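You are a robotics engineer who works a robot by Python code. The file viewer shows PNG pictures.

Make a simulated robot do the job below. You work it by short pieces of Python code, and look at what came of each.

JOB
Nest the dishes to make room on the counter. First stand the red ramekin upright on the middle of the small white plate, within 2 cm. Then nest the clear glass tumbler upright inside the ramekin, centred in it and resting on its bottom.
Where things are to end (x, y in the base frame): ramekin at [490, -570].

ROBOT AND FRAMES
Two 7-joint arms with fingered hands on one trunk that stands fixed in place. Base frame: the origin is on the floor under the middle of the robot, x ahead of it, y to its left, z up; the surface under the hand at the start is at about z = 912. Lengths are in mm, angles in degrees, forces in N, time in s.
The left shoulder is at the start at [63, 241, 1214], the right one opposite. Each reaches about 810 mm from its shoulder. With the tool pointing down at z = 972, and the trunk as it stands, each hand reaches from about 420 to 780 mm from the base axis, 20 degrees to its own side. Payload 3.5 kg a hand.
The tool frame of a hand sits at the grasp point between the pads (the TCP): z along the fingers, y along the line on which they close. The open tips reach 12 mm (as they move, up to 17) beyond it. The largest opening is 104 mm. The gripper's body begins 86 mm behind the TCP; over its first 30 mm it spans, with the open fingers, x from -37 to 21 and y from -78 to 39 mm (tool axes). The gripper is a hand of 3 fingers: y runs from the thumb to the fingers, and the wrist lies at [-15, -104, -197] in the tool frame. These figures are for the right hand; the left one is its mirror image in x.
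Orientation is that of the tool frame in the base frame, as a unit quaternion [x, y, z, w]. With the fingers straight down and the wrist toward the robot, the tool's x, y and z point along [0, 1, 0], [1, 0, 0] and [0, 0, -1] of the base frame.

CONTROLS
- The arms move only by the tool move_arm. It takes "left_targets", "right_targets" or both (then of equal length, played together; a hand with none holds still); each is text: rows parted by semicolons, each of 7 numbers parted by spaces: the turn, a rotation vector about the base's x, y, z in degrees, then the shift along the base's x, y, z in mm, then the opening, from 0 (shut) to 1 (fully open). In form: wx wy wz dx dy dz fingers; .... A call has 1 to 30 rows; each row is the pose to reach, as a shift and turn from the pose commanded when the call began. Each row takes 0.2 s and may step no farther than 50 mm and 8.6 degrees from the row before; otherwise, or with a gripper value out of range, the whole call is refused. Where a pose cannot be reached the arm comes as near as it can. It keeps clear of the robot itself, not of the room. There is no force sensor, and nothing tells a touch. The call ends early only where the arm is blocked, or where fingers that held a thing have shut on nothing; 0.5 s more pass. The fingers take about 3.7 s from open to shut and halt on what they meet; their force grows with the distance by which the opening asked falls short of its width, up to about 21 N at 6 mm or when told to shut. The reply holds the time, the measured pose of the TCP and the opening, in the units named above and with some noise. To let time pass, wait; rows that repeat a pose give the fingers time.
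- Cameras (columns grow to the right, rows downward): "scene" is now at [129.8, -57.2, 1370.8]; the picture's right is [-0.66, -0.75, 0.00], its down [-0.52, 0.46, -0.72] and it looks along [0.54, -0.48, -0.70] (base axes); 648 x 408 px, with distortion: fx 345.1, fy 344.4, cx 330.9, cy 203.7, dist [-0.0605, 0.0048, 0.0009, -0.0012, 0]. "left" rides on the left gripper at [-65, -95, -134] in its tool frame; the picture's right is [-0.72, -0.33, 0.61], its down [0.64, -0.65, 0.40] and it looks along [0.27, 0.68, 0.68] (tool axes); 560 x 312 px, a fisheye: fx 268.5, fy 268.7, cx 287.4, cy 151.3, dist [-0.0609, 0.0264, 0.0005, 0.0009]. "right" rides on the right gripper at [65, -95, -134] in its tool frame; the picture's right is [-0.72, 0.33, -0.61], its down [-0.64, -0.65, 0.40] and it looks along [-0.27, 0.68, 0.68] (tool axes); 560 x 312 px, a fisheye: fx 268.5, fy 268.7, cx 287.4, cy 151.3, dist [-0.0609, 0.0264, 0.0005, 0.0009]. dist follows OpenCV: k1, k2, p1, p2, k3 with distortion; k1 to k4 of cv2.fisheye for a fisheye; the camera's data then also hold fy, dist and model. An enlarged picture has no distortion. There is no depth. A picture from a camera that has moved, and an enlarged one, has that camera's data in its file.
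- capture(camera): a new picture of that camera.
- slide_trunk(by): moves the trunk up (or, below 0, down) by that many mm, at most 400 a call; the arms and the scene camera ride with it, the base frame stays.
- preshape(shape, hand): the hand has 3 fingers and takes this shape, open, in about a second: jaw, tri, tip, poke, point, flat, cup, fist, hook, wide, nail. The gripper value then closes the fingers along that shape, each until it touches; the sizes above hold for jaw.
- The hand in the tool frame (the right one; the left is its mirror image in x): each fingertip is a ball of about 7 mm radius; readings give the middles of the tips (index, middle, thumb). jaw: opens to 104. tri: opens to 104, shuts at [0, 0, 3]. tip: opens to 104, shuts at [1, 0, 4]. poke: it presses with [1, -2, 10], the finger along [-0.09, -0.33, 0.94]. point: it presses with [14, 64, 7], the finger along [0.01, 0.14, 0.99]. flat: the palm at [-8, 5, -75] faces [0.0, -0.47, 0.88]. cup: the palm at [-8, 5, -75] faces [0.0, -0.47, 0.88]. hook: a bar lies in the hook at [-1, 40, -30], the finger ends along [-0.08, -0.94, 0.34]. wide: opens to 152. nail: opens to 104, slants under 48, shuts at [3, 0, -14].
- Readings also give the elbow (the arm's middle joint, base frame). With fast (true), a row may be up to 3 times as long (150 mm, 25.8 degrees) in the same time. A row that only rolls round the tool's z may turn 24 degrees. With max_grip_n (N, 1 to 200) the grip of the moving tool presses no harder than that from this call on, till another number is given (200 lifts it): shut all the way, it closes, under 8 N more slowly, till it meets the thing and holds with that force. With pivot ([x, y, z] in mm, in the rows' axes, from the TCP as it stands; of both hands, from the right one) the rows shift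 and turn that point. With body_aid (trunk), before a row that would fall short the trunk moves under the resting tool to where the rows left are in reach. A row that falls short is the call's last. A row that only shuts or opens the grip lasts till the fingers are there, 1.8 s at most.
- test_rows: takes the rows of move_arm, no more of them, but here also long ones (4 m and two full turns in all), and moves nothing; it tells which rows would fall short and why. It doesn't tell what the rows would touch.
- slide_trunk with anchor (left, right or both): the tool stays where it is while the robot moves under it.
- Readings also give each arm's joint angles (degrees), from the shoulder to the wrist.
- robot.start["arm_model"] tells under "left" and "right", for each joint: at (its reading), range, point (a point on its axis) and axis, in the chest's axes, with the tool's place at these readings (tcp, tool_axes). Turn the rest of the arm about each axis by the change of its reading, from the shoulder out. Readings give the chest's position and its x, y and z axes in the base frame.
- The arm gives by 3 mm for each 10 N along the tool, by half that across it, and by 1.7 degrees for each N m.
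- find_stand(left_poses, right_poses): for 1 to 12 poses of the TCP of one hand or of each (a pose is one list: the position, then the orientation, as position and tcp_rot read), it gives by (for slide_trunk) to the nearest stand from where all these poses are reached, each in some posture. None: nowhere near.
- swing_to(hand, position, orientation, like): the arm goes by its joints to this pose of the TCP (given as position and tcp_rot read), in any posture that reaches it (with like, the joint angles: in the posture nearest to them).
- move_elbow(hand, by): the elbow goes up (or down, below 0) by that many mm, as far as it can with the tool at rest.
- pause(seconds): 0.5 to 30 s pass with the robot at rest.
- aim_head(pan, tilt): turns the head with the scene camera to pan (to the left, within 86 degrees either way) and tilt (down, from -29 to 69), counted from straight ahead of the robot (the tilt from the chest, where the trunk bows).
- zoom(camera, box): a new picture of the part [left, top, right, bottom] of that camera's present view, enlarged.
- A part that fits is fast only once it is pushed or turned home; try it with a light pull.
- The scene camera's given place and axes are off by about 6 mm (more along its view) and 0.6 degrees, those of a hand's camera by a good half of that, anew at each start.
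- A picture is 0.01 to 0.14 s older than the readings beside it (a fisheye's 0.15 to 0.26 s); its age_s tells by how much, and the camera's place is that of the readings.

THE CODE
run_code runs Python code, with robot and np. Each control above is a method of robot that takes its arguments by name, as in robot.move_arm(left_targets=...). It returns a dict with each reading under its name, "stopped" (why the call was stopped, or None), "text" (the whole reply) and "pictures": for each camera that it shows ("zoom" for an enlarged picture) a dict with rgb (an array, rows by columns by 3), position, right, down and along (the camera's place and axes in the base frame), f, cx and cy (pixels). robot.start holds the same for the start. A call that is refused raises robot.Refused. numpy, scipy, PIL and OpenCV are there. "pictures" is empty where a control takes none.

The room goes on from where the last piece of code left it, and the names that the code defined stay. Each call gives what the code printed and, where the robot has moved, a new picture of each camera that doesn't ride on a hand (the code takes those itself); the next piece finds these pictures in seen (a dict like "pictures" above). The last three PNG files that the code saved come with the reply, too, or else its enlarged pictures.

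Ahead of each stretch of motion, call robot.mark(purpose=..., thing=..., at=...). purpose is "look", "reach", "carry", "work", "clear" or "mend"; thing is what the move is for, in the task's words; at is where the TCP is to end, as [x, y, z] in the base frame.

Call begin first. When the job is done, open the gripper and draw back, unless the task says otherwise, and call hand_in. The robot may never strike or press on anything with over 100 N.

Request:
begin()

```text
The code runs in /workdir/runs/start0.
clock: 0.0
left_position: [560.0, -14.1, 1238.2]
left_tcp_rot: [0.707, 0.707, 0.0, 0.0]
left_opening: 103.5
left_shape: jaw
left_fingertips: [[-5.1, 58.7, 2.6], [11.3, 59.2, 3.6], [-0.2, -59.2, 1.5]]
left_joint angles: [102.6, -3.6, -49.6, 69.2, 42.4, -111.0, 51.7]
left_elbow: [360.7, 197.7, 1262.7]
right_position: [375.9, -424.2, 1251.8]
right_tcp_rot: [0.708, 0.707, 0.0, 0.0]
right_opening: 103.5
right_shape: jaw
right_fingertips: [[6.2, 58.4, 2.6], [-10.8, 58.5, 4.3], [-0.2, -58.3, 2.2]]
right_joint angles: [23.1, 99.6, 26.3, 112.0, 100.3, -91.4, 26.0]
right_elbow: [68.4, -535.8, 1281.4]
trunk travel left (down, up): [-311.0, 444.0]
chest position: [43.6, 1.0, 1216.7]
chest axes: [[0.9929, -0.0002, -0.119], [0.0002, 1.0, 0.0], [0.119, 0.0, 0.9929]]
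head pan, tilt: [-41.6, 44.1]
at 0 s; pictures: scene
```

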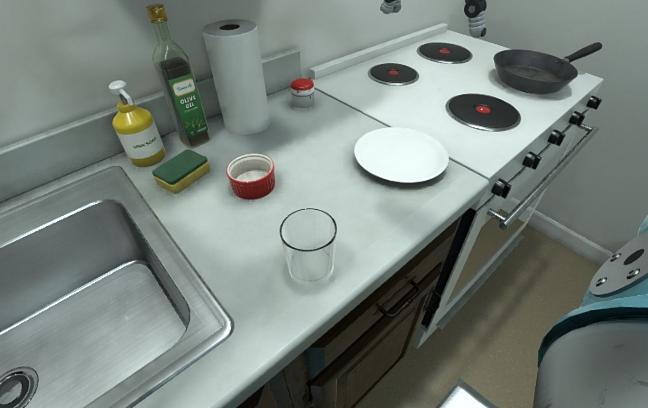

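```python
import numpy as np, cv2, json
from PIL import Image
s=robot.start
print({k:(v if k not in('pictures','text') else None) for k,v in s.items()})
p=s['pictures']['scene']
print({k:v for k,v in p.items() if k!='rgb'})
z1=robot.zoom(camera='scene',box=[211,140,291,210])
z2=robot.zoom(camera='scene',box=[260,195,360,295])
z3=robot.zoom(camera='scene',box=[340,110,460,200])
for i,z in enumerate([z1,z2,z3]):
    q=z['pictures']['zoom']
    print({k:v for k,v in q.items() if k!='rgb'},q['rgb'].shape)
    Image.fromarray(q['rgb']).save(f'z{i}.png')
```

```text
{'stopped': None, 'text': None, 'clock': 0.0, 'left_position': [560.0, -14.1, 1238.2], 'left_tcp_rot': [0.707, 0.707, 0.0, 0.0], 'left_opening': 103.5, 'left_shape': 'jaw', 'left_fingertips': [[-5.1, 58.7, 2.6], [11.3, 59.2, 3.6], [-0.2, -59.2, 1.5]], 'left_joint angles': [102.6, -3.6, -49.6, 69.2, 42.4, -111.0, 51.7], 'left_elbow': [360.7, 197.7, 1262.7], 'right_position': [375.9, -424.2, 1251.8], 'right_tcp_rot': [0.708, 0.707, 0.0, 0.0], 'right_opening': 103.5, 'right_shape': 'jaw', 'right_fingertips': [[6.2, 58.4, 2.6], [-10.8, 58.5, 4.3], [-0.2, -58.3, 2.2]], 'right_joint angles': [23.1, 99.6, 26.3, 112.0, 100.3, -91.4, 26.0], 'right_elbow': [68.4, -535.8, 1281.4], 'trunk travel left (down, up)': [-311.0, 444.0], 'chest position': [43.6, 1.0, 1216.7], 'chest axes': [[0.9929, -0.0002, -0.119], [0.0002, 1.0, 0.0], [0.119, 0.0, 0.9929]], 'head pan, tilt': [-41.6, 44.1], 'pictures': None, 'arm_model': {'left': {'at': [102.6, -3.64, -49.58, 69.23, 42.42, -111.0, 51.72], 'range': [[-66.0, 170.0], [-23.0, 147.0], [-147.0, 147.0], [2.0, 144.0], [-164.0, 164.0], [-115.0, 115.0], [-172.0, 172.0]], 'point': [[20.0, 173.5, 0.0], [20.0, 240.5, 0.0], [108.1, 234.8, 19.7], [308.3, 199.5, 83.5], [351.5, 140.3, 141.8], [383.4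, 1.5, 266.5], [421.5, 1.5, 226.8]], 'axis': [[0.0, -1.0, 0.0], [-0.2182, 0.0, 0.9759], [-0.9739, 0.0636, -0.2177], [0.1259, -0.6471, -0.7519], [-0.169, 0.7329, -0.659], [-0.5664, -0.6194, -0.5436], [-0.6925, 0.0001, 0.7215]], 'slides': [False, False, False, False, False, False, False], 'tcp': [510.6, -13.6, 83.1], 'tool_axes': [[0.0002, 1.0, 0.0001], [0.9929, -0.0002, 0.1188], [0.1188, 0.0001, -0.9929]]}, 'right': {'at': [23.06, 99.64, 26.29, 112.01, 100.31, -91.45, 26.0], 'range': [[-66.0, 170.0], [-23.0, 147.0], [-147.0, 147.0], [2.0, 144.0], [-164.0, 164.0], [-115.0, 115.0], [-172.0, 172.0]], 'point': [[20.0, -173.5, 0.0], [20.0, -240.5, 0.0], [14.1, -329.7, 13.9], [19.0, -535.7, 68.1], [80.5, -522.1, 137.4], [199.9, -439.2, 258.6], [238.0, -439.2, 218.9]], 'axis': [[0.0, -1.0, 0.0], [-0.9201, 0.0, -0.3918], [-0.0656, -0.9859, 0.1541], [-0.7538, 0.1502, 0.6397], [0.6308, 0.4383, 0.6404], [0.3161, -0.8988, 0.3037], [0.6925, -0.0003, -0.7214]], 'slides': [False, False, False, False, False, False, False], 'tcp': [327.0, -424.1, 75.2], 'tool_axes': [[0.0002, 1.0, -0.0002], [0.9929, -0.0002, 0.1189], [0.1189, -0.0002, -0.9929]]}}}
{'position': array([ 129.8,  -57.2, 1370.8]), 'right': array([-0.6634, -0.7482,  0.    ]), 'down': array([-0.5209,  0.4619, -0.7179]), 'along': array([ 0.5371, -0.4763, -0.6962]), 'f': 345.1, 'cx': 330.9, 'cy': 203.7, 'fy': 344.4, 'dist': array([-0.0605,  0.0048,  0.0009, -0.0012,  0.    ]), 'model': 'radial', 'age_s': 0.04}
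{'position': array([ 129.8,  -57.2, 1370.8]), 'right': array([-0.6634, -0.7482,  0.    ]), 'down': array([-0.5209,  0.4619, -0.7179]), 'along': array([ 0.5371, -0.4763, -0.6962]), 'f': 2001.6, 'cx': 790.3, 'cy': 373.9, 'age_s': 0.04} (411, 648, 3)
{'position': array([ 129.8,  -57.2, 1370.8]), 'right': array([-0.6634, -0.7482,  0.    ]), 'down': array([-0.5209,  0.4619, -0.7179]), 'along': array([ 0.5371, -0.4763, -0.6962]), 'f': 1406.0, 'cx': 409.4, 'cy': 35.7, 'age_s': 0.04} (411, 648, 3)
{'position': array([ 129.8,  -57.2, 1370.8]), 'right': array([-0.6634, -0.7482,  0.    ]), 'down': array([-0.5209,  0.4619, -0.7179]), 'along': array([ 0.5371, -0.4763, -0.6962]), 'f': 1546.2, 'cx': 9.7, 'cy': 427.2, 'age_s': 0.04} (411, 648, 3)
at 0 s; pictures: z0.png, z1.png, z2.png
```

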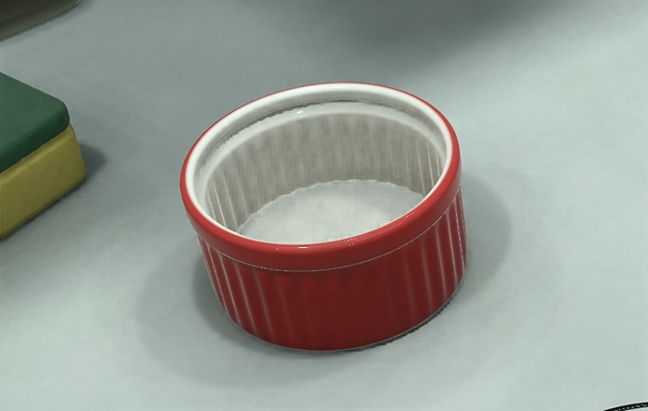

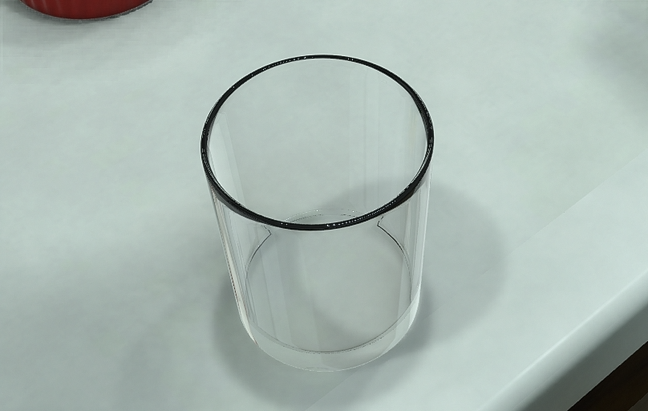

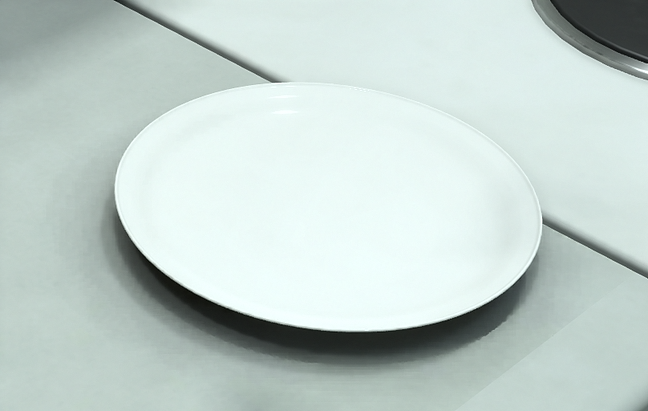

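```python
Z=[z['pictures']['zoom'] for z in (z1,z2,z3)]
r0=robot.capture(camera='right')['pictures']['right']
l0=robot.capture(camera='left')['pictures']['left']
for n,q in (('r0',r0),('l0',l0)):
    print({k:v for k,v in q.items() if k!='rgb'})
    Image.fromarray(q['rgb']).resize((1120,624),Image.LANCZOS).save(n+'.png')
```

```text
{'position': array([ 282. , -359.2, 1385.8]), 'right': array([ 0.3262, -0.72  ,  0.6126]), 'down': array([-0.6523, -0.6406, -0.4054]), 'along': array([ 0.6843, -0.2673, -0.6785]), 'f': 268.5, 'cx': 287.4, 'cy': 151.3, 'fy': 268.7, 'dist': array([-0.0609,  0.0264,  0.0005,  0.0009]), 'model': 'fisheye', 'age_s': 0.156}
{'position': array([ 465.2,  -78.4, 1372. ]), 'right': array([-0.3259, -0.719 , -0.6139]), 'down': array([-0.6528,  0.6408, -0.404 ]), 'along': array([ 0.6838,  0.269 , -0.6782]), 'f': 268.5, 'cx': 287.4, 'cy': 151.3, 'fy': 268.7, 'dist': array([-0.0609,  0.0264,  0.0005,  0.0009]), 'model': 'fisheye', 'age_s': 0.208}
at 0 s; pictures: r0.png, l0.png
```

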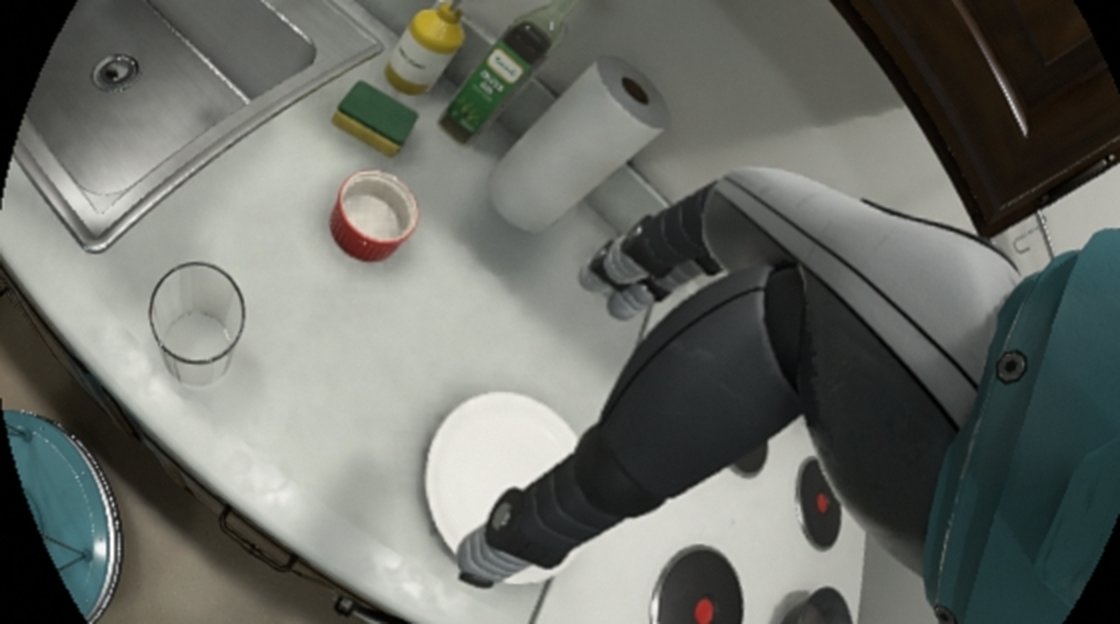

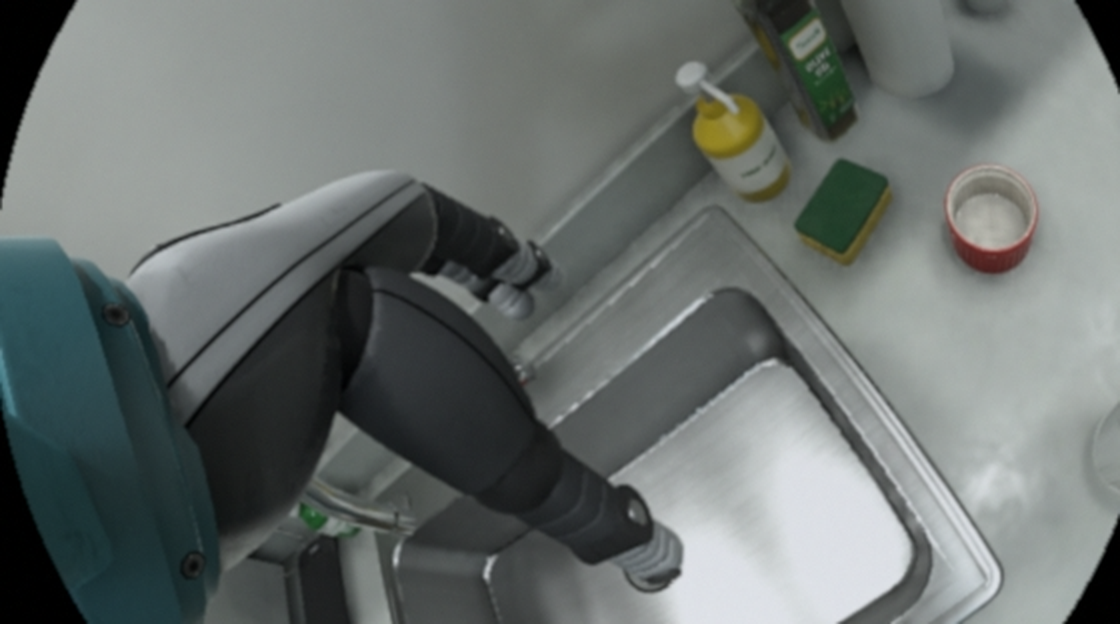

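```python
zr1=robot.zoom(camera='right',box=[150,75,230,140])['pictures']['zoom']
zr2=robot.zoom(camera='right',box=[60,120,140,205])['pictures']['zoom']
zl1=robot.zoom(camera='left',box=[460,70,535,145])['pictures']['zoom']
for n,q in (('zr1',zr1),('zr2',zr2),('zl1',zl1)):
    print({k:v for k,v in q.items() if k!='rgb'},q['rgb'].shape)
    Image.fromarray(q['rgb']).save(n+'.png')
```

```text
{'position': array([ 282. , -359.2, 1385.8]), 'right': array([ 0.3262, -0.72  ,  0.6126]), 'down': array([-0.6523, -0.6406, -0.4054]), 'along': array([ 0.6843, -0.2673, -0.6785]), 'f': 1492.2, 'cx': 885.0, 'cy': 557.6, 'age_s': 0.156} (560, 560, 3)
{'position': array([ 282. , -359.2, 1385.8]), 'right': array([ 0.3262, -0.72  ,  0.6126]), 'down': array([-0.6523, -0.6406, -0.4054]), 'along': array([ 0.6843, -0.2673, -0.6785]), 'f': 936.8, 'cx': 1145.1, 'cy': 222.1, 'age_s': 0.156} (560, 560, 3)
{'position': array([ 465.2,  -78.4, 1372. ]), 'right': array([-0.3259, -0.719 , -0.6139]), 'down': array([-0.6528,  0.6408, -0.404 ]), 'along': array([ 0.6838,  0.269 , -0.6782]), 'f': 776.7, 'cx': -599.1, 'cy': 480.8, 'age_s': 0.208} (560, 560, 3)
at 0 s; pictures: zr1.png, zr2.png, zl1.png
```

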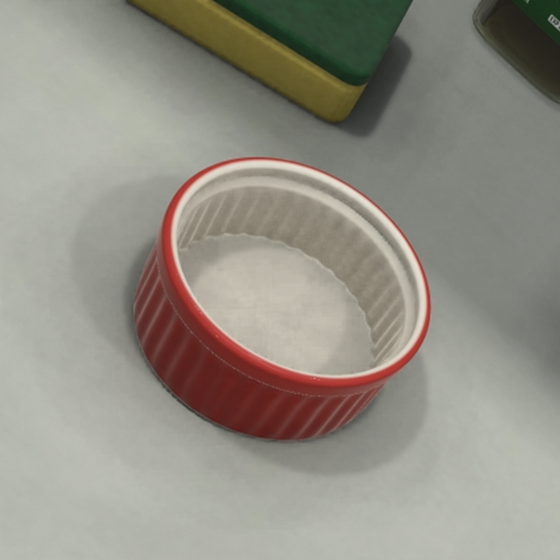

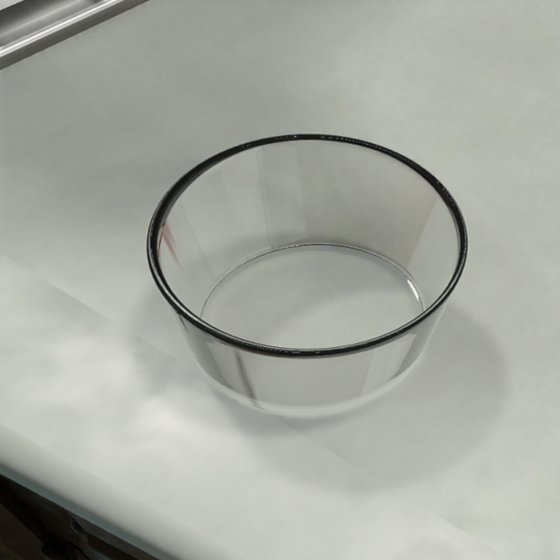

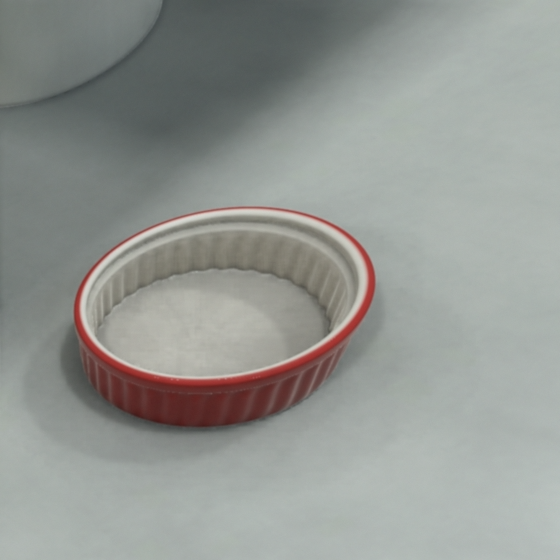

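```python
from scipy.optimize import least_squares
from scipy.spatial.transform import Rotation as Rot
from scipy import ndimage as ndi
def ray(q,uv):
    uv=np.atleast_2d(np.array(uv,float))
    K=np.array([[q['f'],0,q['cx']],[0,q.get('fy',q['f']),q['cy']],[0,0,1]])
    m=q.get('model')
    if m=='fisheye': n=cv2.fisheye.undistortPoints(uv.reshape(-1,1,2),K,np.array(q['dist'])).reshape(-1,2)
    elif m=='radial': n=cv2.undistortPoints(uv.reshape(-1,1,2),K,np.array(q['dist'])).reshape(-1,2)
    else: n=(uv-K[:2,2])/np.array([K[0,0],K[1,1]])
    d=n[:,:1]*q['right']+n[:,1:]*q['down']+q['along']
    return d/np.linalg.norm(d,axis=1,keepdims=True)
def onz(q,uv,z):
    d=ray(q,uv); t=(z-q['position'][2])/d[:,2]
    return q['position']+d*t[:,None]
def proj(q,P):
    P=np.atleast_2d(P)-q['position']
    c=np.stack([P@q['right'],P@q['down'],P@q['along']],1)
    K=np.array([[q['f'],0,q['cx']],[0,q.get('fy',q['f']),q['cy']],[0,0,1]])
    m=q.get('model')
    if m=='fisheye': return cv2.fisheye.projectPoints(c.reshape(-1,1,3),np.zeros(3),np.zeros(3),K,np.array(q['dist']))[0].reshape(-1,2)
    if m=='radial': return cv2.projectPoints(c.reshape(-1,1,3),np.zeros(3),np.zeros(3),K,np.array(q['dist']))[0].reshape(-1,2)
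    return c[:,:2]/c[:,2:]*np.array([K[0,0],K[1,1]])+K[:2,2]
def circ(c,r,n=120):
    a=np.linspace(0,2*np.pi,n)
    return np.array(c)+np.stack([r*np.cos(a),r*np.sin(a),0*a],1)
def fitc(views,x0,z=None):
    def res(x):
        zz=x[3] if z is None else z
        return np.concatenate([ (np.linalg.norm(onz(q,uv,zz)[:,:2]-x[:2],axis=1)-x[2]) for q,uv in views])
    r=least_squares(res,x0 if z is None else x0[:3],loss='soft_l1',f_scale=0.5)
    return r.x.round(1),np.sqrt(np.mean(r.fun**2)).round(2)
def redmask(q):
    a=q['rgb'].astype(float)
    return (a[...,0]>a[...,1]*1.35+8)&(a[...,0]>a[...,2]*1.35+8)
def ram_inner(q):
    m=redmask(q)
    m=ndi.binary_closing(m,iterations=1)
    lab,n=ndi.label(m); k=np.argmax(np.bincount(lab.ravel())[1:])+1
    m=lab==k
    f=ndi.binary_fill_holes(m)&~m
    lab,n=ndi.label(f); k=np.argmax(np.bincount(lab.ravel())[1:])+1
    f=lab==k
    cs,_=cv2.findContours(f.astype(np.uint8),cv2.RETR_EXTERNAL,cv2.CHAIN_APPROX_NONE)
    print('area',f.sum())
    return max(cs,key=len).reshape(-1,2).astype(float)[::4]
RV=[(q,ram_inner(q)) for q in (Z[0],zr1,zl1)]
print('ram all',fitc(RV,[630,-310,40,955]))
for i,j in((0,1),(0,2),(1,2)): print(i,j,fitc([RV[i],RV[j]],[630,-310,40,955]))
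for v in RV: print(fitc([v],[630,-310,40,955],z=956))
def glass_rim(q,box):
    g=q['rgb'].astype(float).mean(2)
    m=g<90
    mm=np.zeros_like(m); mm[box[1]:box[3],box[0]:box[2]]=1
    m&=mm
    ys,xs=np.nonzero(m)
    h=cv2.convexHull(np.stack([xs,ys],1).astype(np.int32)).reshape(-1,2).astype(float)
    return h
GV=[(Z[1],glass_rim(Z[1],[190,45,445,240])),(zr2,glass_rim(zr2,[140,125,480,360]))]
print('glass',fitc(GV,[430,-290,40,1000]))
for v in GV: print(fitc([v],[430,-290,40,1000],z=1003))
```

```text
area 33
area 41566
area 24
ram all (array([ 640.6, -287.2,   43.8,  947. ]), np.float64(1.13))
0 1 (array([ 642.4, -286.9,   44. ,  944.8]), np.float64(0.26))
0 2 (array([ 643.7, -268.6,   13.8,  925.3]), np.float64(0.4))
1 2 (array([ 633.5, -288.7,   42.9,  955.7]), np.float64(0.25))
(array([-1568.6, -8431.2,  8474.7]), np.float64(0.38))
(array([ 633.3, -288.7,   42.9]), np.float64(0.19))
(array([-18005.9, -18545.4,  26125.4]), np.float64(0.27))
glass (array([ 400.7, -249.3,   39.8, 1004.1]), np.float64(2.67))
(array([ 396.7, -250.8,   40.9]), np.float64(1.77))
(array([ 401.8, -248.7,   40. ]), np.float64(0.27))
at 0 s; pictures: none, as the robot has not moved
```

```python
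def samp(img,uv):
    return np.stack([ndi.map_coordinates(img[...,k].astype(float),[uv[:,1],uv[:,0]],order=1,mode='nearest') for k in range(3)],1)
def radial_edges(q,c,r,w,feat,sign,n=72,angs=None):
    out=[]
    rs=np.arange(r-w,r+w,0.1)
    for a in (np.linspace(0,2*np.pi,n,endpoint=False) if angs is None else np.radians(angs)):
        P=np.array(c)+np.stack([rs*np.cos(a),rs*np.sin(a),0*rs],1)
        uv=proj(q,P)
        H,W=q['rgb'].shape[:2]
        if uv.min()<0 or uv[:,0].max()>W-1 or uv[:,1].max()>H-1: continue
        f=feat(samp(q['rgb'],uv))
        g=ndi.gaussian_filter1d(f,3,order=1)*sign
        out.append(uv[np.argmax(g)])
    return np.array(out)
redf=lambda s:(s[:,0]-s[:,1])/(s.sum(1)+30)
gray=lambda s:s.mean(1)
def over(q,curves,pts=None,name='o.png',sc=2):
    im=cv2.resize(q['rgb'].copy(),None,fx=sc,fy=sc,interpolation=cv2.INTER_CUBIC)
    for P in curves:
        uv=(proj(q,P)+0.5)*sc-0.5
        cv2.polylines(im,[np.round(uv*16).astype(np.int32)],False,(0,255,0),1,cv2.LINE_AA,4)
    if pts is not None:
        for u in pts: cv2.circle(im,tuple(np.round((u+0.5)*sc-0.5).astype(int)),2,(0,0,255),-1)
    if name: Image.fromarray(im).save(name)
    return im
RV=[]
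for q in (Z[0],zr1,zl1):
    c=np.array([633,-288.7,956.]); r=43
    for w in (12,5,3):
        e=radial_edges(q,c,r,w,redf,1)
        x,rm=fitc([(q,e)],[c[0],c[1],r,956],z=956); c[:2]=x[:2]; r=x[2]
    print(x,rm); RV.append((q,e))
print('ram all',fitc(RV,[630,-290,40,955]))
for i,j in((0,1),(0,2),(1,2)): print(i,j,fitc([RV[i],RV[j]],[630,-290,40,955]))
GV=[]
for q in (Z[1],zr2):
    c=np.array([400,-250,1003.]); r=40
    for w in (10,4,2):
        e=radial_edges(q,c,r,w,gray,1)
        x,rm=fitc([(q,e)],[c[0],c[1],r,1003],z=1003); c[:2]=x[:2]; r=x[2]
    print(x,rm); GV.append((q,e))
print('glass',fitc(GV,[400,-250,40,1000]))
pl=np.array([[115,190],[130,145],[175,108],[230,88],[290,82],[360,88],[430,106],[490,138],[530,183],[542,222],[530,265],[490,302],[430,324],[360,332],[290,326],[220,305],[160,268],[125,228]],float)
for z in (920,925,930,935): print(z,fitc([(Z[2],pl)],[490,-570,90,930],z=z))
over(Z[0],[],RV[0][1],'a.png'); over(Z[1],[],GV[0][1],'b.png');
```

```text
[ 631.2 -291.3   43.7] 0.42
[ 633.1 -288.8   43.3] 0.25
[ 636.5 -295.4   43.6] 0.21
ram all (array([ 632.5, -291. ,   43.6,  956.1]), np.float64(2.66))
0 1 (array([ 630.5, -289.7,   43.4,  957.5]), np.float64(1.12))
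0 2 (array([ 639.6, -297.2,   44.2,  948.9]), np.float64(1.39))
1 2 (array([ 631.9, -291.3,   43.2,  961.1]), np.float64(2.26))
[ 396.7 -250.7   41. ] 0.42
[ 401.9 -248.7   40. ] 0.29
glass (array([ 399.5, -249.8,   40.9, 1002.2]), np.float64(2.06))
920 (array([ 497.6, -592.6,  104.4]), np.float64(0.42))
925 (array([ 493.5, -586.6,  103.2]), np.float64(0.41))
930 (array([ 489.4, -580.7,  102.1]), np.float64(0.41))
935 (array([ 485.3, -574.8,  100.9]), np.float64(0.4))
at 0 s; pictures: a.png, b.png
```

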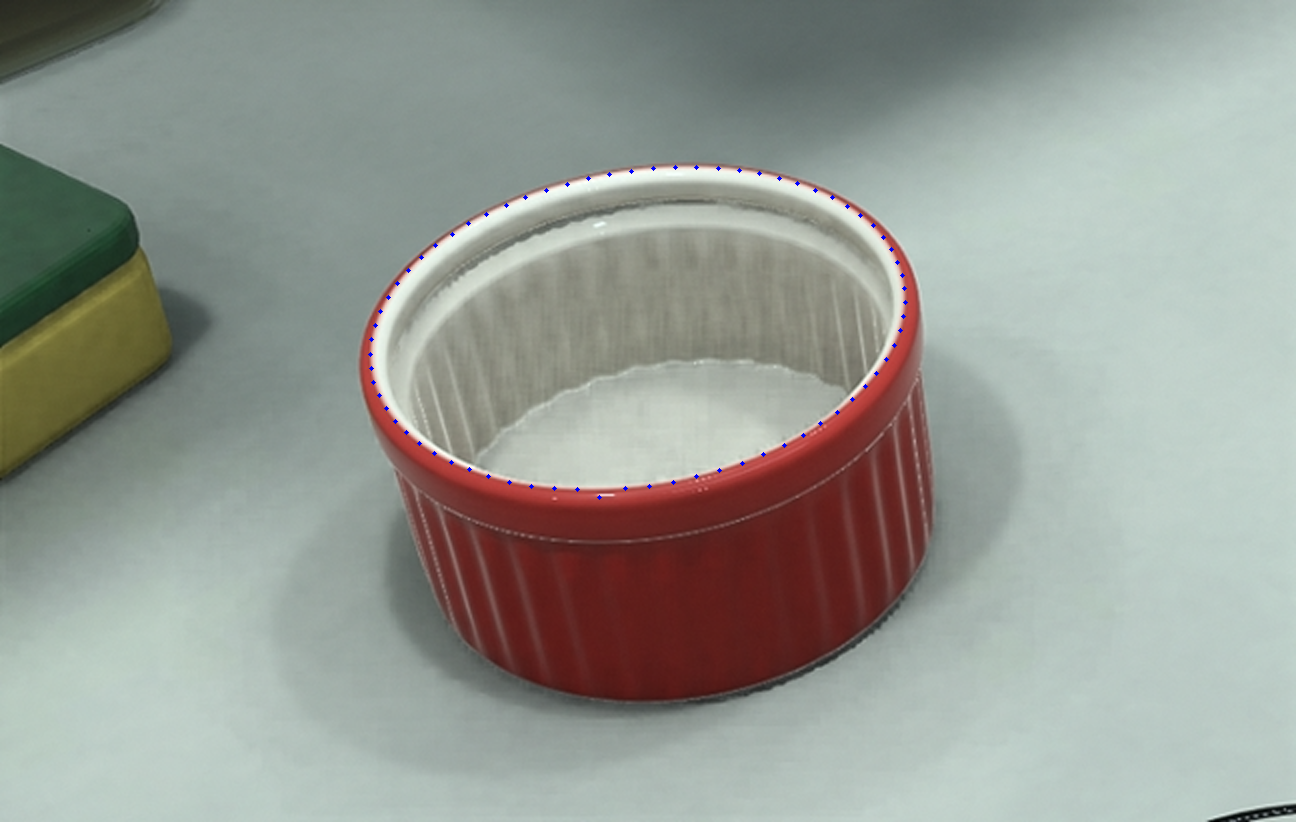

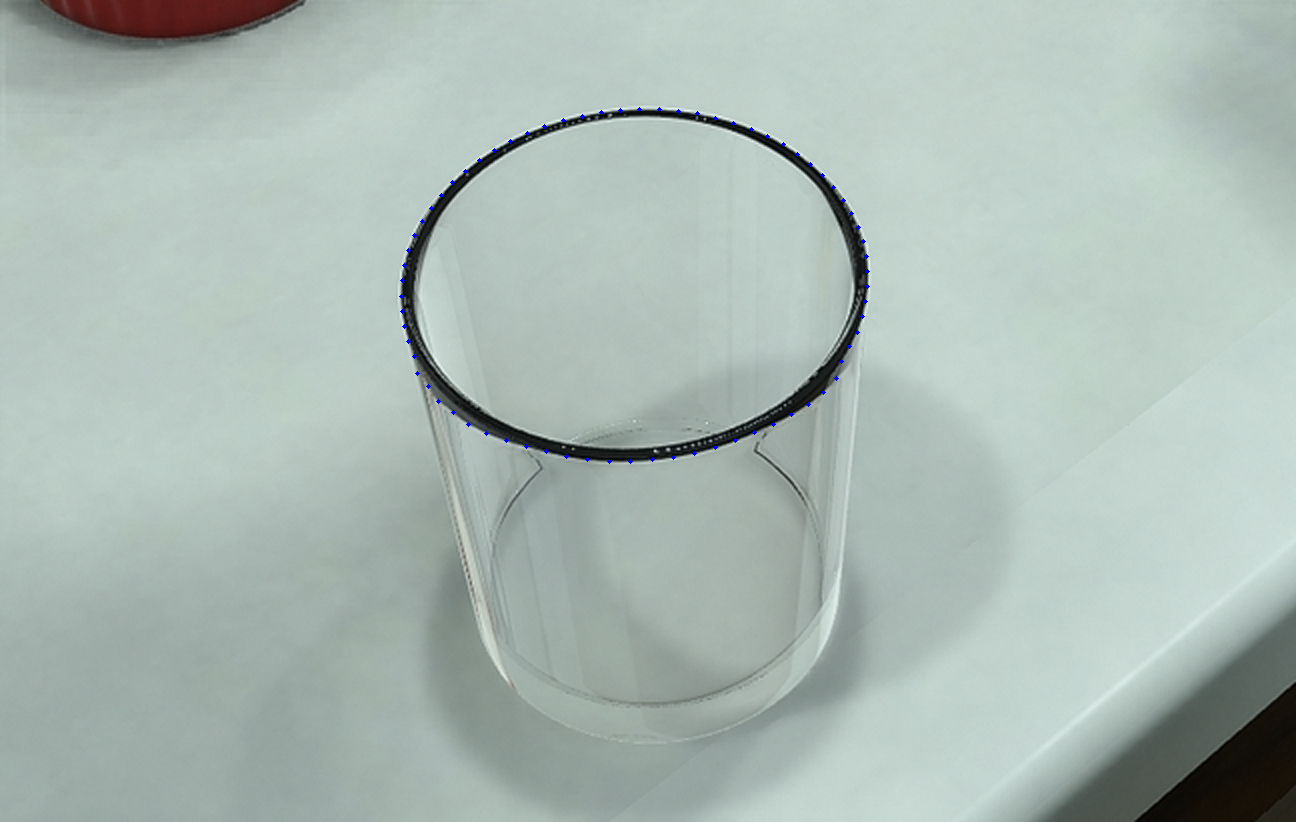

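```python
def fit_rz(q,uv,c,x0):
    r=least_squares(lambda x:np.linalg.norm(onz(q,uv,x[1])[:,:2]-np.array(c),axis=1)-x[0],x0,loss='soft_l1',f_scale=0.3)
    return r.x.round(1),np.sqrt(np.mean(r.fun**2)).round(2)
# scene zoom, (2x px coordinates)
h=lambda L:(np.array(L,float)+0.5)/2-0.5
cS=[631.2,-291.3]
print('ram bottom outer',fit_rz(Z[0],h([[460,636],[500,668],[560,692],[640,702],[720,694],[800,667],[860,632],[905,592],[927,555]]),cS,[42,912]))
print('ram floor',fit_rz(Z[0],h([[482,452],[530,408],[590,381],[650,365],[710,359],[770,364],[830,380]]),cS,[38,918]))
print('ram band lower',fit_rz(Z[0],h([[400,472],[450,510],[520,534],[600,542],[700,532],[780,503],[850,460],[900,410]]),cS,[45,945]))
print('ram inner step',fit_rz(Z[0],h([[412,380],[450,315],[520,266],[600,238],[700,226],[790,240],[850,272]]),cS,[39,945]))
cR=[633.1,-288.8]
print('R ram floor',fit_rz(zr1,[[185,250],[205,238],[235,234],[270,238],[300,251],[330,271],[355,300],[370,332],[373,360]],cR,[38,918]))
print('R ram bottom',fit_rz(zr1,[[135,325],[146,360],[170,392],[205,418],[245,435],[285,440],[325,433]],cR,[42,912]))
cL=[636.5,-295.4]
print('L ram floor',fit_rz(zl1,[[100,328],[118,304],[150,283],[190,271],[230,268],[270,274],[305,290],[325,312],[329,330]],cL,[38,918]))
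gS=[396.7,-250.7]
print('glass bottom',fit_rz(Z[1],h([[500,672],[530,705],[580,731],[650,743],[720,732],[780,702],[820,660]]),gS,[35,912]))
print('glass floor',fit_rz(zr2,[[202,310],[225,275],[265,252],[310,244],[360,250],[400,270],[422,300]],[401.9,-248.7],[33,922]))
print('glass bottom R',fit_rz(zr2,[[215,388],[245,408],[290,418],[340,413],[385,393],[415,365]],[401.9,-248.7],[35,912]))
zp=robot.zoom(camera='right',box=[200,185,310,300])['pictures']['zoom']
Image.fromarray(zp['rgb']).save('zp.png')
over(Z[1],[circ(gS+[1003],41),circ(gS+[912],35.5),circ(gS+[920],36)],None,'b.png')
over(zr2,[circ([401.9,-248.7,1003],40),circ([401.9,-248.7,912],35),],None,'c.png');
```

```text
ram bottom outer (array([ 43.6, 909.6]), np.float64(0.27))
ram floor (array([ 40.2, 915.7]), np.float64(0.38))
ram band lower (array([ 45.7, 946.9]), np.float64(0.26))
ram inner step (array([ 39.9, 945.6]), np.float64(0.48))
R ram floor (array([ 38.3, 917.1]), np.float64(0.44))
R ram bottom (array([ 42.2, 908.3]), np.float64(0.11))
L ram floor (array([ 38., 919.]), np.float64(0.17))
glass bottom (array([ 35.7, 910.9]), np.float64(0.49))
glass floor (array([ 33.4, 921.8]), np.float64(0.29))
glass bottom R (array([ 34.9, 909.6]), np.float64(0.16))
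at 0 s; pictures: zp.png, b.png, c.png
```

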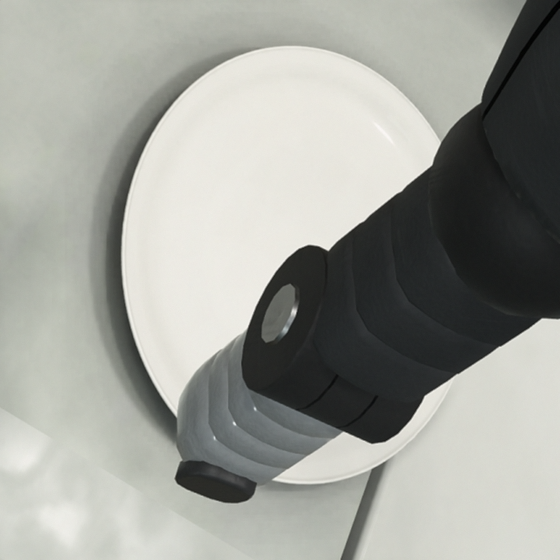

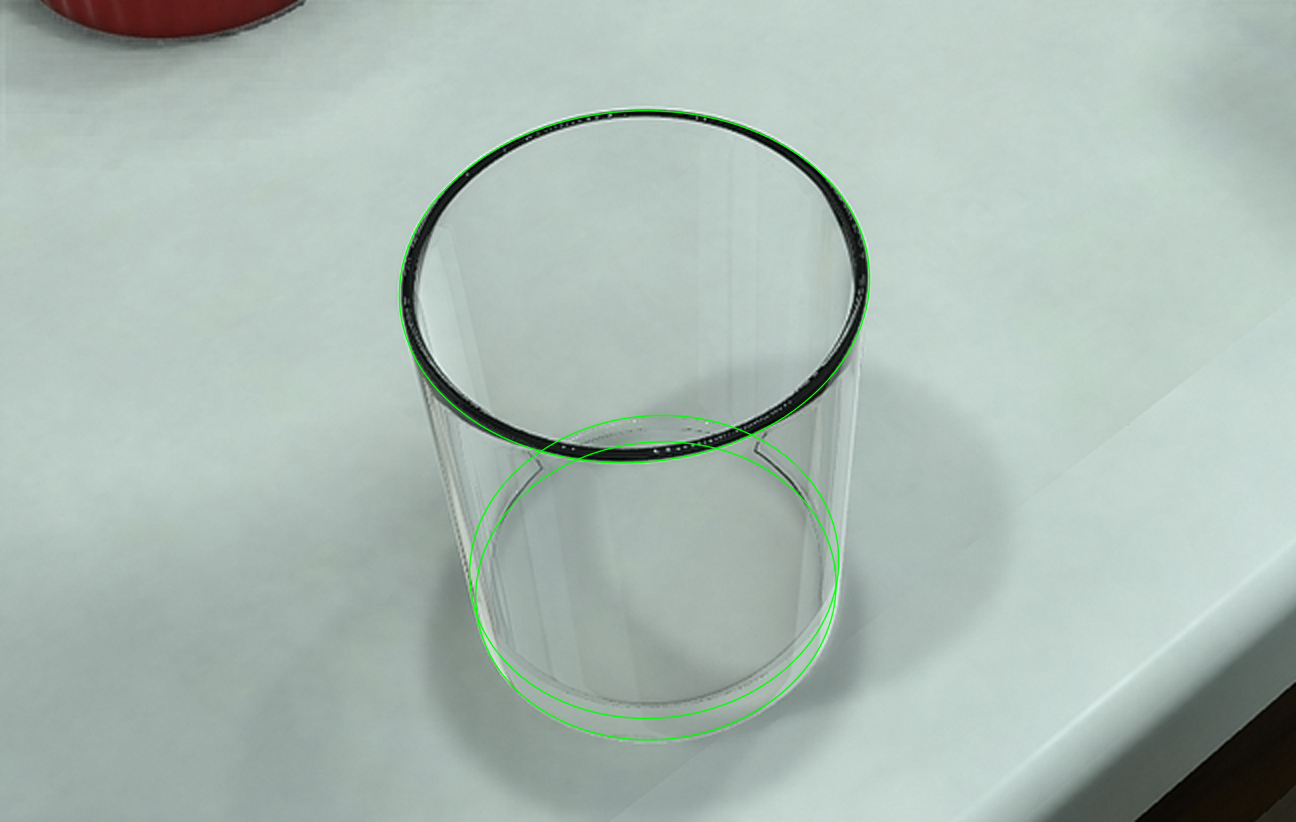

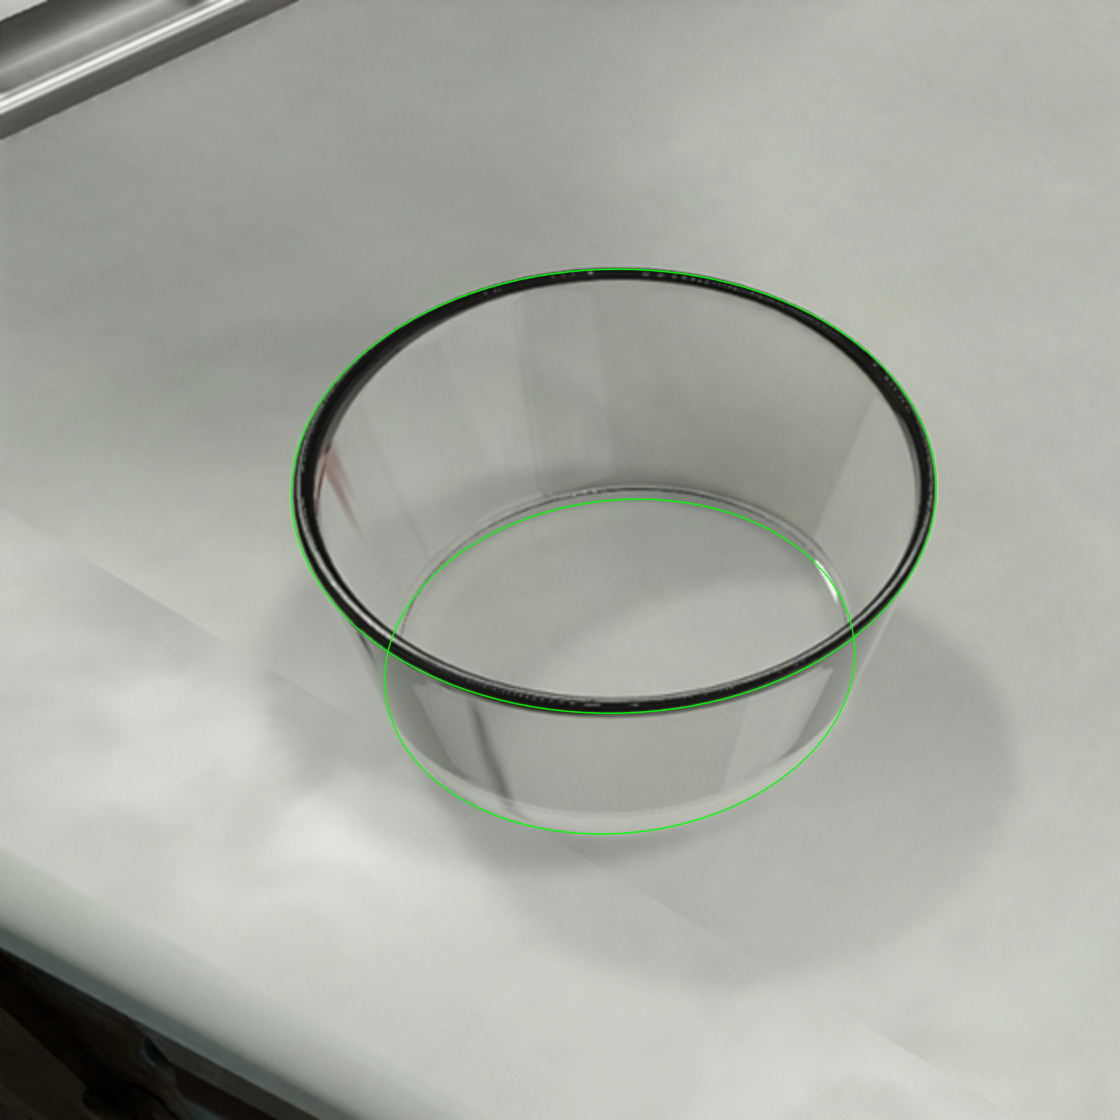

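```python
plR=np.array([[437,137],[400,92],[350,59],[290,46],[235,56],[185,90],[148,142],[127,200],[122,255],[130,320],[150,375],[172,412],[280,483],[320,484],[360,474],[400,449],[435,410],[450,382]],float)
for z in (925,930,935): print(z,fitc([(zp,plR)],[490,-570,90,930],z=z))
print(fitc([(zp,plR),(Z[2],pl)],[490,-570,90,930]))
def pose(r,h='right'):
    return np.array(r[h+'_position'],float),Rot.from_quat(r[h+'_tcp_rot'])
P0,R0=pose(s)
# orthographic re-projection of the hand on tool plane x=0
zh=robot.zoom(camera='right',box=[210,60,450,305])['pictures']['zoom']
def sideview(q,P,R,x=0,name='side.png'):
    ys=np.arange(-100,100,0.2); zs=np.arange(-110,30,0.2)
    Y,Zz=np.meshgrid(ys,zs)
    W=P+R.apply(np.stack([0*Y.ravel()+x,Y.ravel(),Zz.ravel()],1))
    uv=proj(q,W).astype(np.float32)
    im=cv2.remap(q['rgb'],uv[:,0].reshape(Y.shape),uv[:,1].reshape(Y.shape),cv2.INTER_LINEAR)
    im=np.clip((im/255.)**0.7*255,0,255).astype(np.uint8)
    for y in range(-100,100,20):
        cv2.line(im,(int((y+100)*5),0),(int((y+100)*5),699),(0,200,0),1); cv2.putText(im,str(y),(int((y+100)*5)+2,12),0,0.4,(255,0,0))
    for z in range(-100,30,20):
        cv2.line(im,(0,int((z+110)*5)),(999,int((z+110)*5)),(0,200,0),1); cv2.putText(im,str(z),(2,int((z+110)*5)-2),0,0.4,(255,0,0))
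    Image.fromarray(im).save(name)
sideview(zh,P0,R0)
zt=robot.zoom(camera='scene',box=[365,0,505,60])['pictures']['zoom']
tips=P0+R0.apply(np.array(s['right_fingertips']))
over(zt,[],proj(zt,tips),'t.png')
over(zh,[],proj(zh,tips),'h.png')
for nm,uv,z in (('towel base',[[247,133]],912),('sponge',[[176,193],[209,172],[153,180]],912),('oil',[[197,146]],912)): print(nm,onz(p,uv,z).round())
```

```text
925 (array([ 494.4, -575.7,  101.3]), np.float64(0.43))
930 (array([ 492.1, -573.3,  100.2]), np.float64(0.43))
935 (array([ 489.8, -571. ,   99.1]), np.float64(0.42))
(array([ 488.2, -571.3,   99.3,  936. ]), np.float64(2.57))
towel base [[ 805. -383.  912.]]
sponge [[ 712. -160.  912.]
 [ 728. -242.  912.]
 [ 784. -140.  912.]]
oil [[ 837. -266.  912.]]
at 0 s; pictures: side.png, t.png, h.png
```

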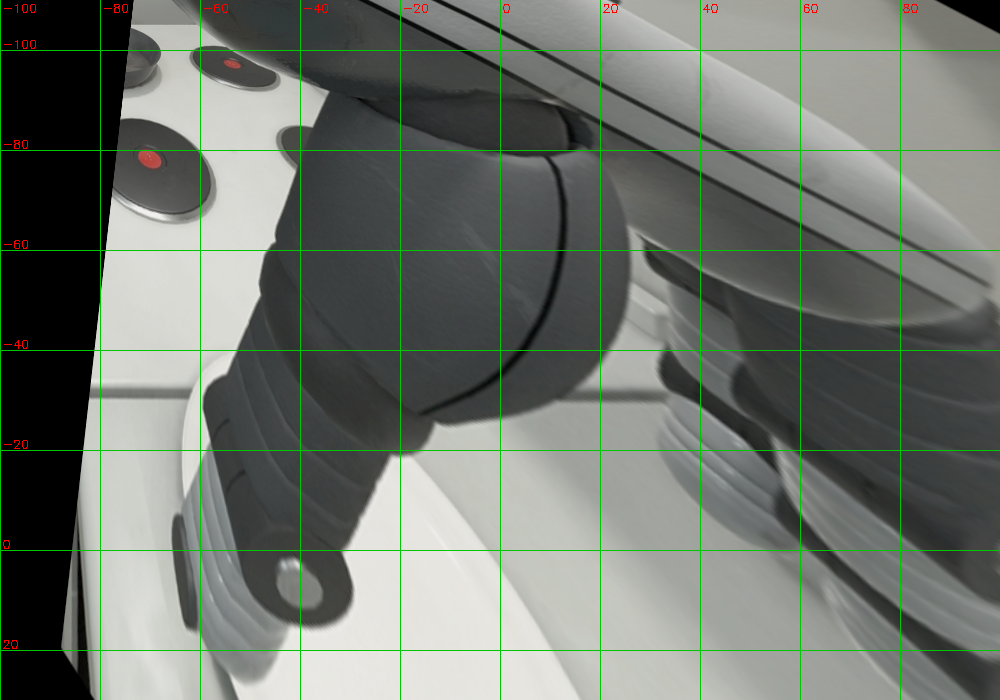

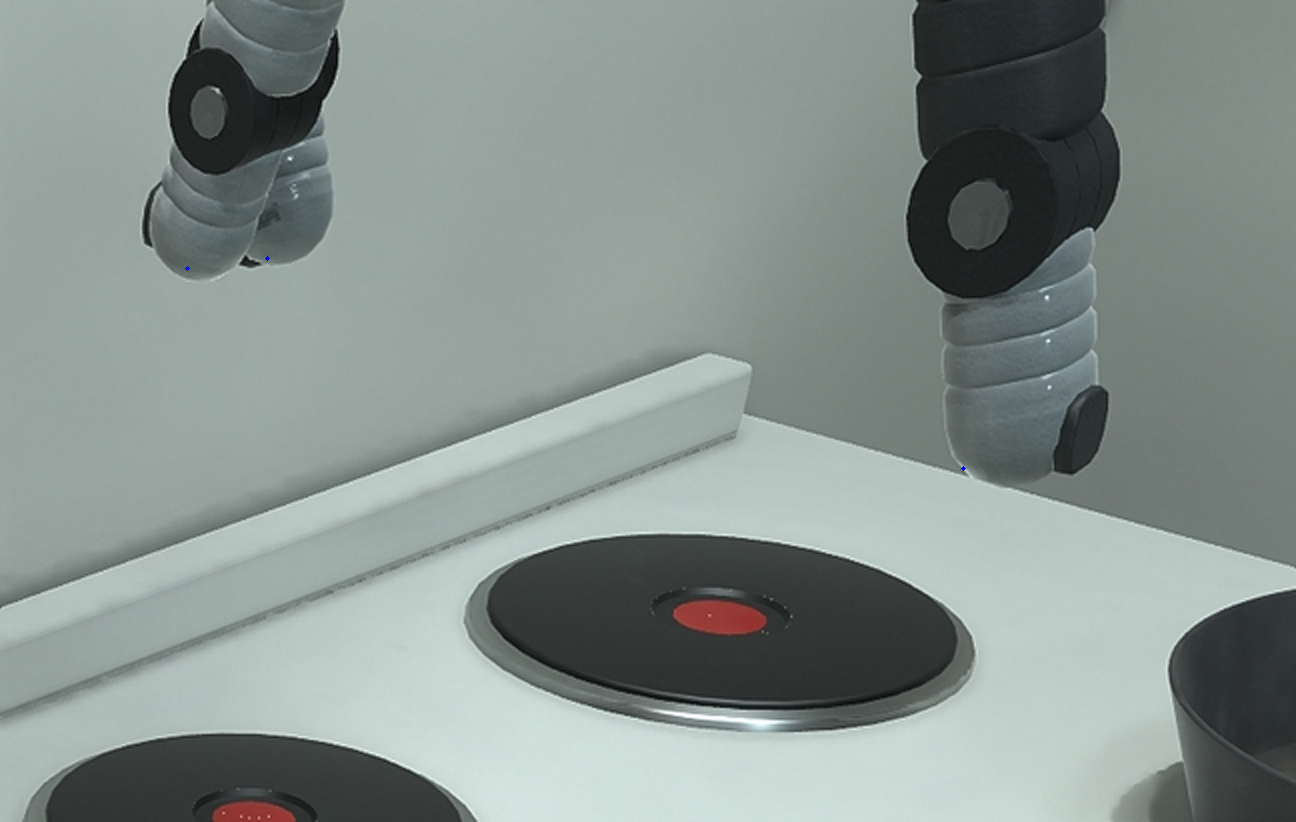

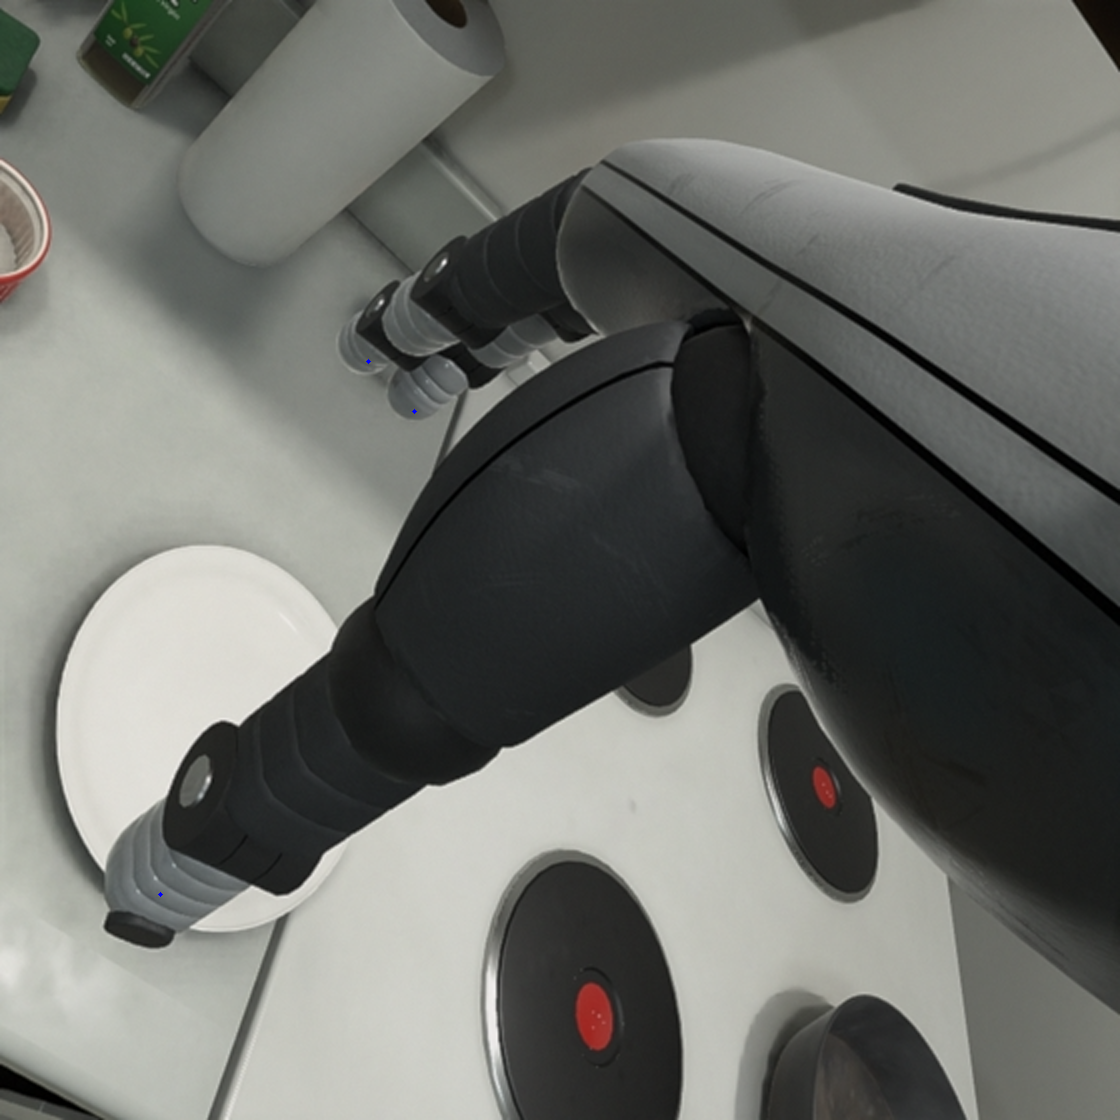

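```python
Rdown=Rot.from_matrix(np.array([[0,1,0],[1,0,0],[0,0,-1.]]).T)
def Ry(yaw): return Rot.from_euler('z',yaw,degrees=True)*Rdown
cmd={'P':P0.copy(),'R':Rdown,'g':1.0}
def rows_txt(L):
    out=[]
    for P,R,g in L:
        w=(R*cmd['R'].inv()).as_rotvec(degrees=True); d=np.array(P)-cmd['P']
        out.append(' '.join(f'{v:.3f}' for v in (*w,*d,g)))
    return '; '.join(out)
for yaw in (0,-10,-20):
    L=[([632,-290,1010],Ry(yaw),1),([632,-290,948],Ry(yaw),1),([632,-290,1010],Ry(yaw),1),([490,-570,1010],Ry(yaw),1),([490,-570,953],Ry(yaw),1),([490,-570,1060],Ry(yaw),1),([400,-250,1060],Ry(yaw),1),([400,-250,990],Ry(yaw),1),([400,-250,1080],Ry(yaw),1),([490,-570,1080],Ry(yaw),1),([490,-570,1000],Ry(yaw),1)]
    t=robot.test_rows(right_targets=rows_txt(L))
    print(yaw,t['text'])
```

```text
0 every row is in reach
right fingertips at the last pose, as now bent (base frame): [[549.0, -564.0, 997.0], [550.0, -581.0, 996.0], [432.0, -570.0, 998.0]]
-10 every row is in reach
right fingertips at the last pose, as now bent (base frame): [[549.0, -574.0, 997.0], [547.0, -591.0, 996.0], [433.0, -560.0, 998.0]]
-20 every row is in reach
right fingertips at the last pose, as now bent (base frame): [[547.0, -584.0, 997.0], [542.0, -600.0, 996.0], [435.0, -550.0, 998.0]]
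at 0 s; pictures: scene
```

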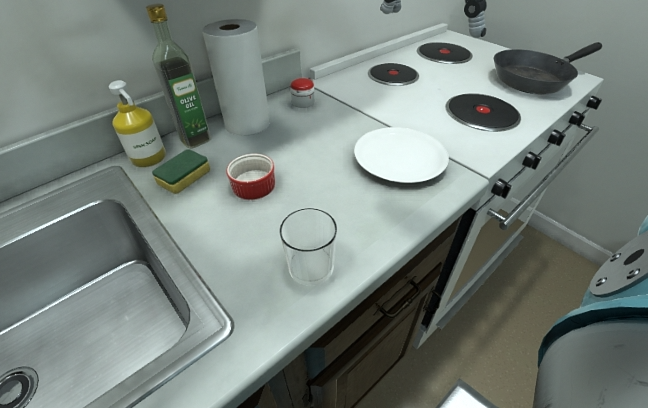

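```python
from scipy.spatial.transform import Slerp
from math import comb
def ease(n):
    t=np.arange(1,n+1)/n
    return 0.5-0.5*np.cos(np.pi*t)
def bez(ctrl,n,R1=None,g1=None):
    C=np.array([cmd['P']]+[np.array(c,float) for c in ctrl]); k=len(C)-1
    u=np.linspace(0,1,400)
    B=sum(comb(k,i)*(u**i*(1-u)**(k-i))[:,None]*C[i] for i in range(k+1))
    sl=np.r_[0,np.cumsum(np.linalg.norm(np.diff(B,axis=0),axis=1))]; sl/=sl[-1]
    e=ease(n)
    R1=cmd['R'] if R1 is None else R1; g1=cmd['g'] if g1 is None else g1
    S=Slerp([0,1],Rot.concatenate([cmd['R'],R1]))
    return [(np.array([np.interp(x,sl,B[:,j]) for j in range(3)]),S(min(x,1.)),cmd['g']+(g1-cmd['g'])*x) for x in e]
def show(r):
    for k in ('stopped','clock','right_position','right_tcp_rot','right_opening','right_fingertips','right_joint angles','right_elbow','chest position'): print(k,r.get(k))
def go(L,**kw):
    global last
    r=robot.move_arm(right_targets=rows_txt(L),**kw)
    cmd['P'],cmd['R'],cmd['g']=np.array(L[-1][0],float),L[-1][1],L[-1][2]
    last=r; show(r); print('cmd',cmd['P'].round(1))
    if r['stopped']: print(r['text'])
    return r
robot.mark(purpose='reach',thing='red ramekin',at=[633,-289,948])
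r=go(bez([[560,-328,1150],[633,-289,1090],[633,-289,995]],15))
print(r['pictures'].keys())
r1=robot.capture(camera='right')['pictures']['right']
Image.fromarray(r1['rgb']).resize((1120,624),Image.LANCZOS).save('r1.png')
```

```text
stopped None
clock 3.4
right_position [632.9, -288.8, 995.6]
right_tcp_rot [0.708, 0.707, 0.0, 0.0]
right_opening 103.6
right_fingertips [[6.2, 58.4, 2.6], [-10.8, 58.5, 4.3], [-0.2, -58.3, 2.2]]
right_joint angles [-55.7, 143.2, 39.4, 83.8, 85.5, -33.4, 53.1]
right_elbow [296.6, -407.7, 1309.9]
chest position [43.6, 0.9, 1216.8]
cmd [ 633. -289.  995.]
dict_keys([])
at 3 s; pictures: scene, r1.png
```

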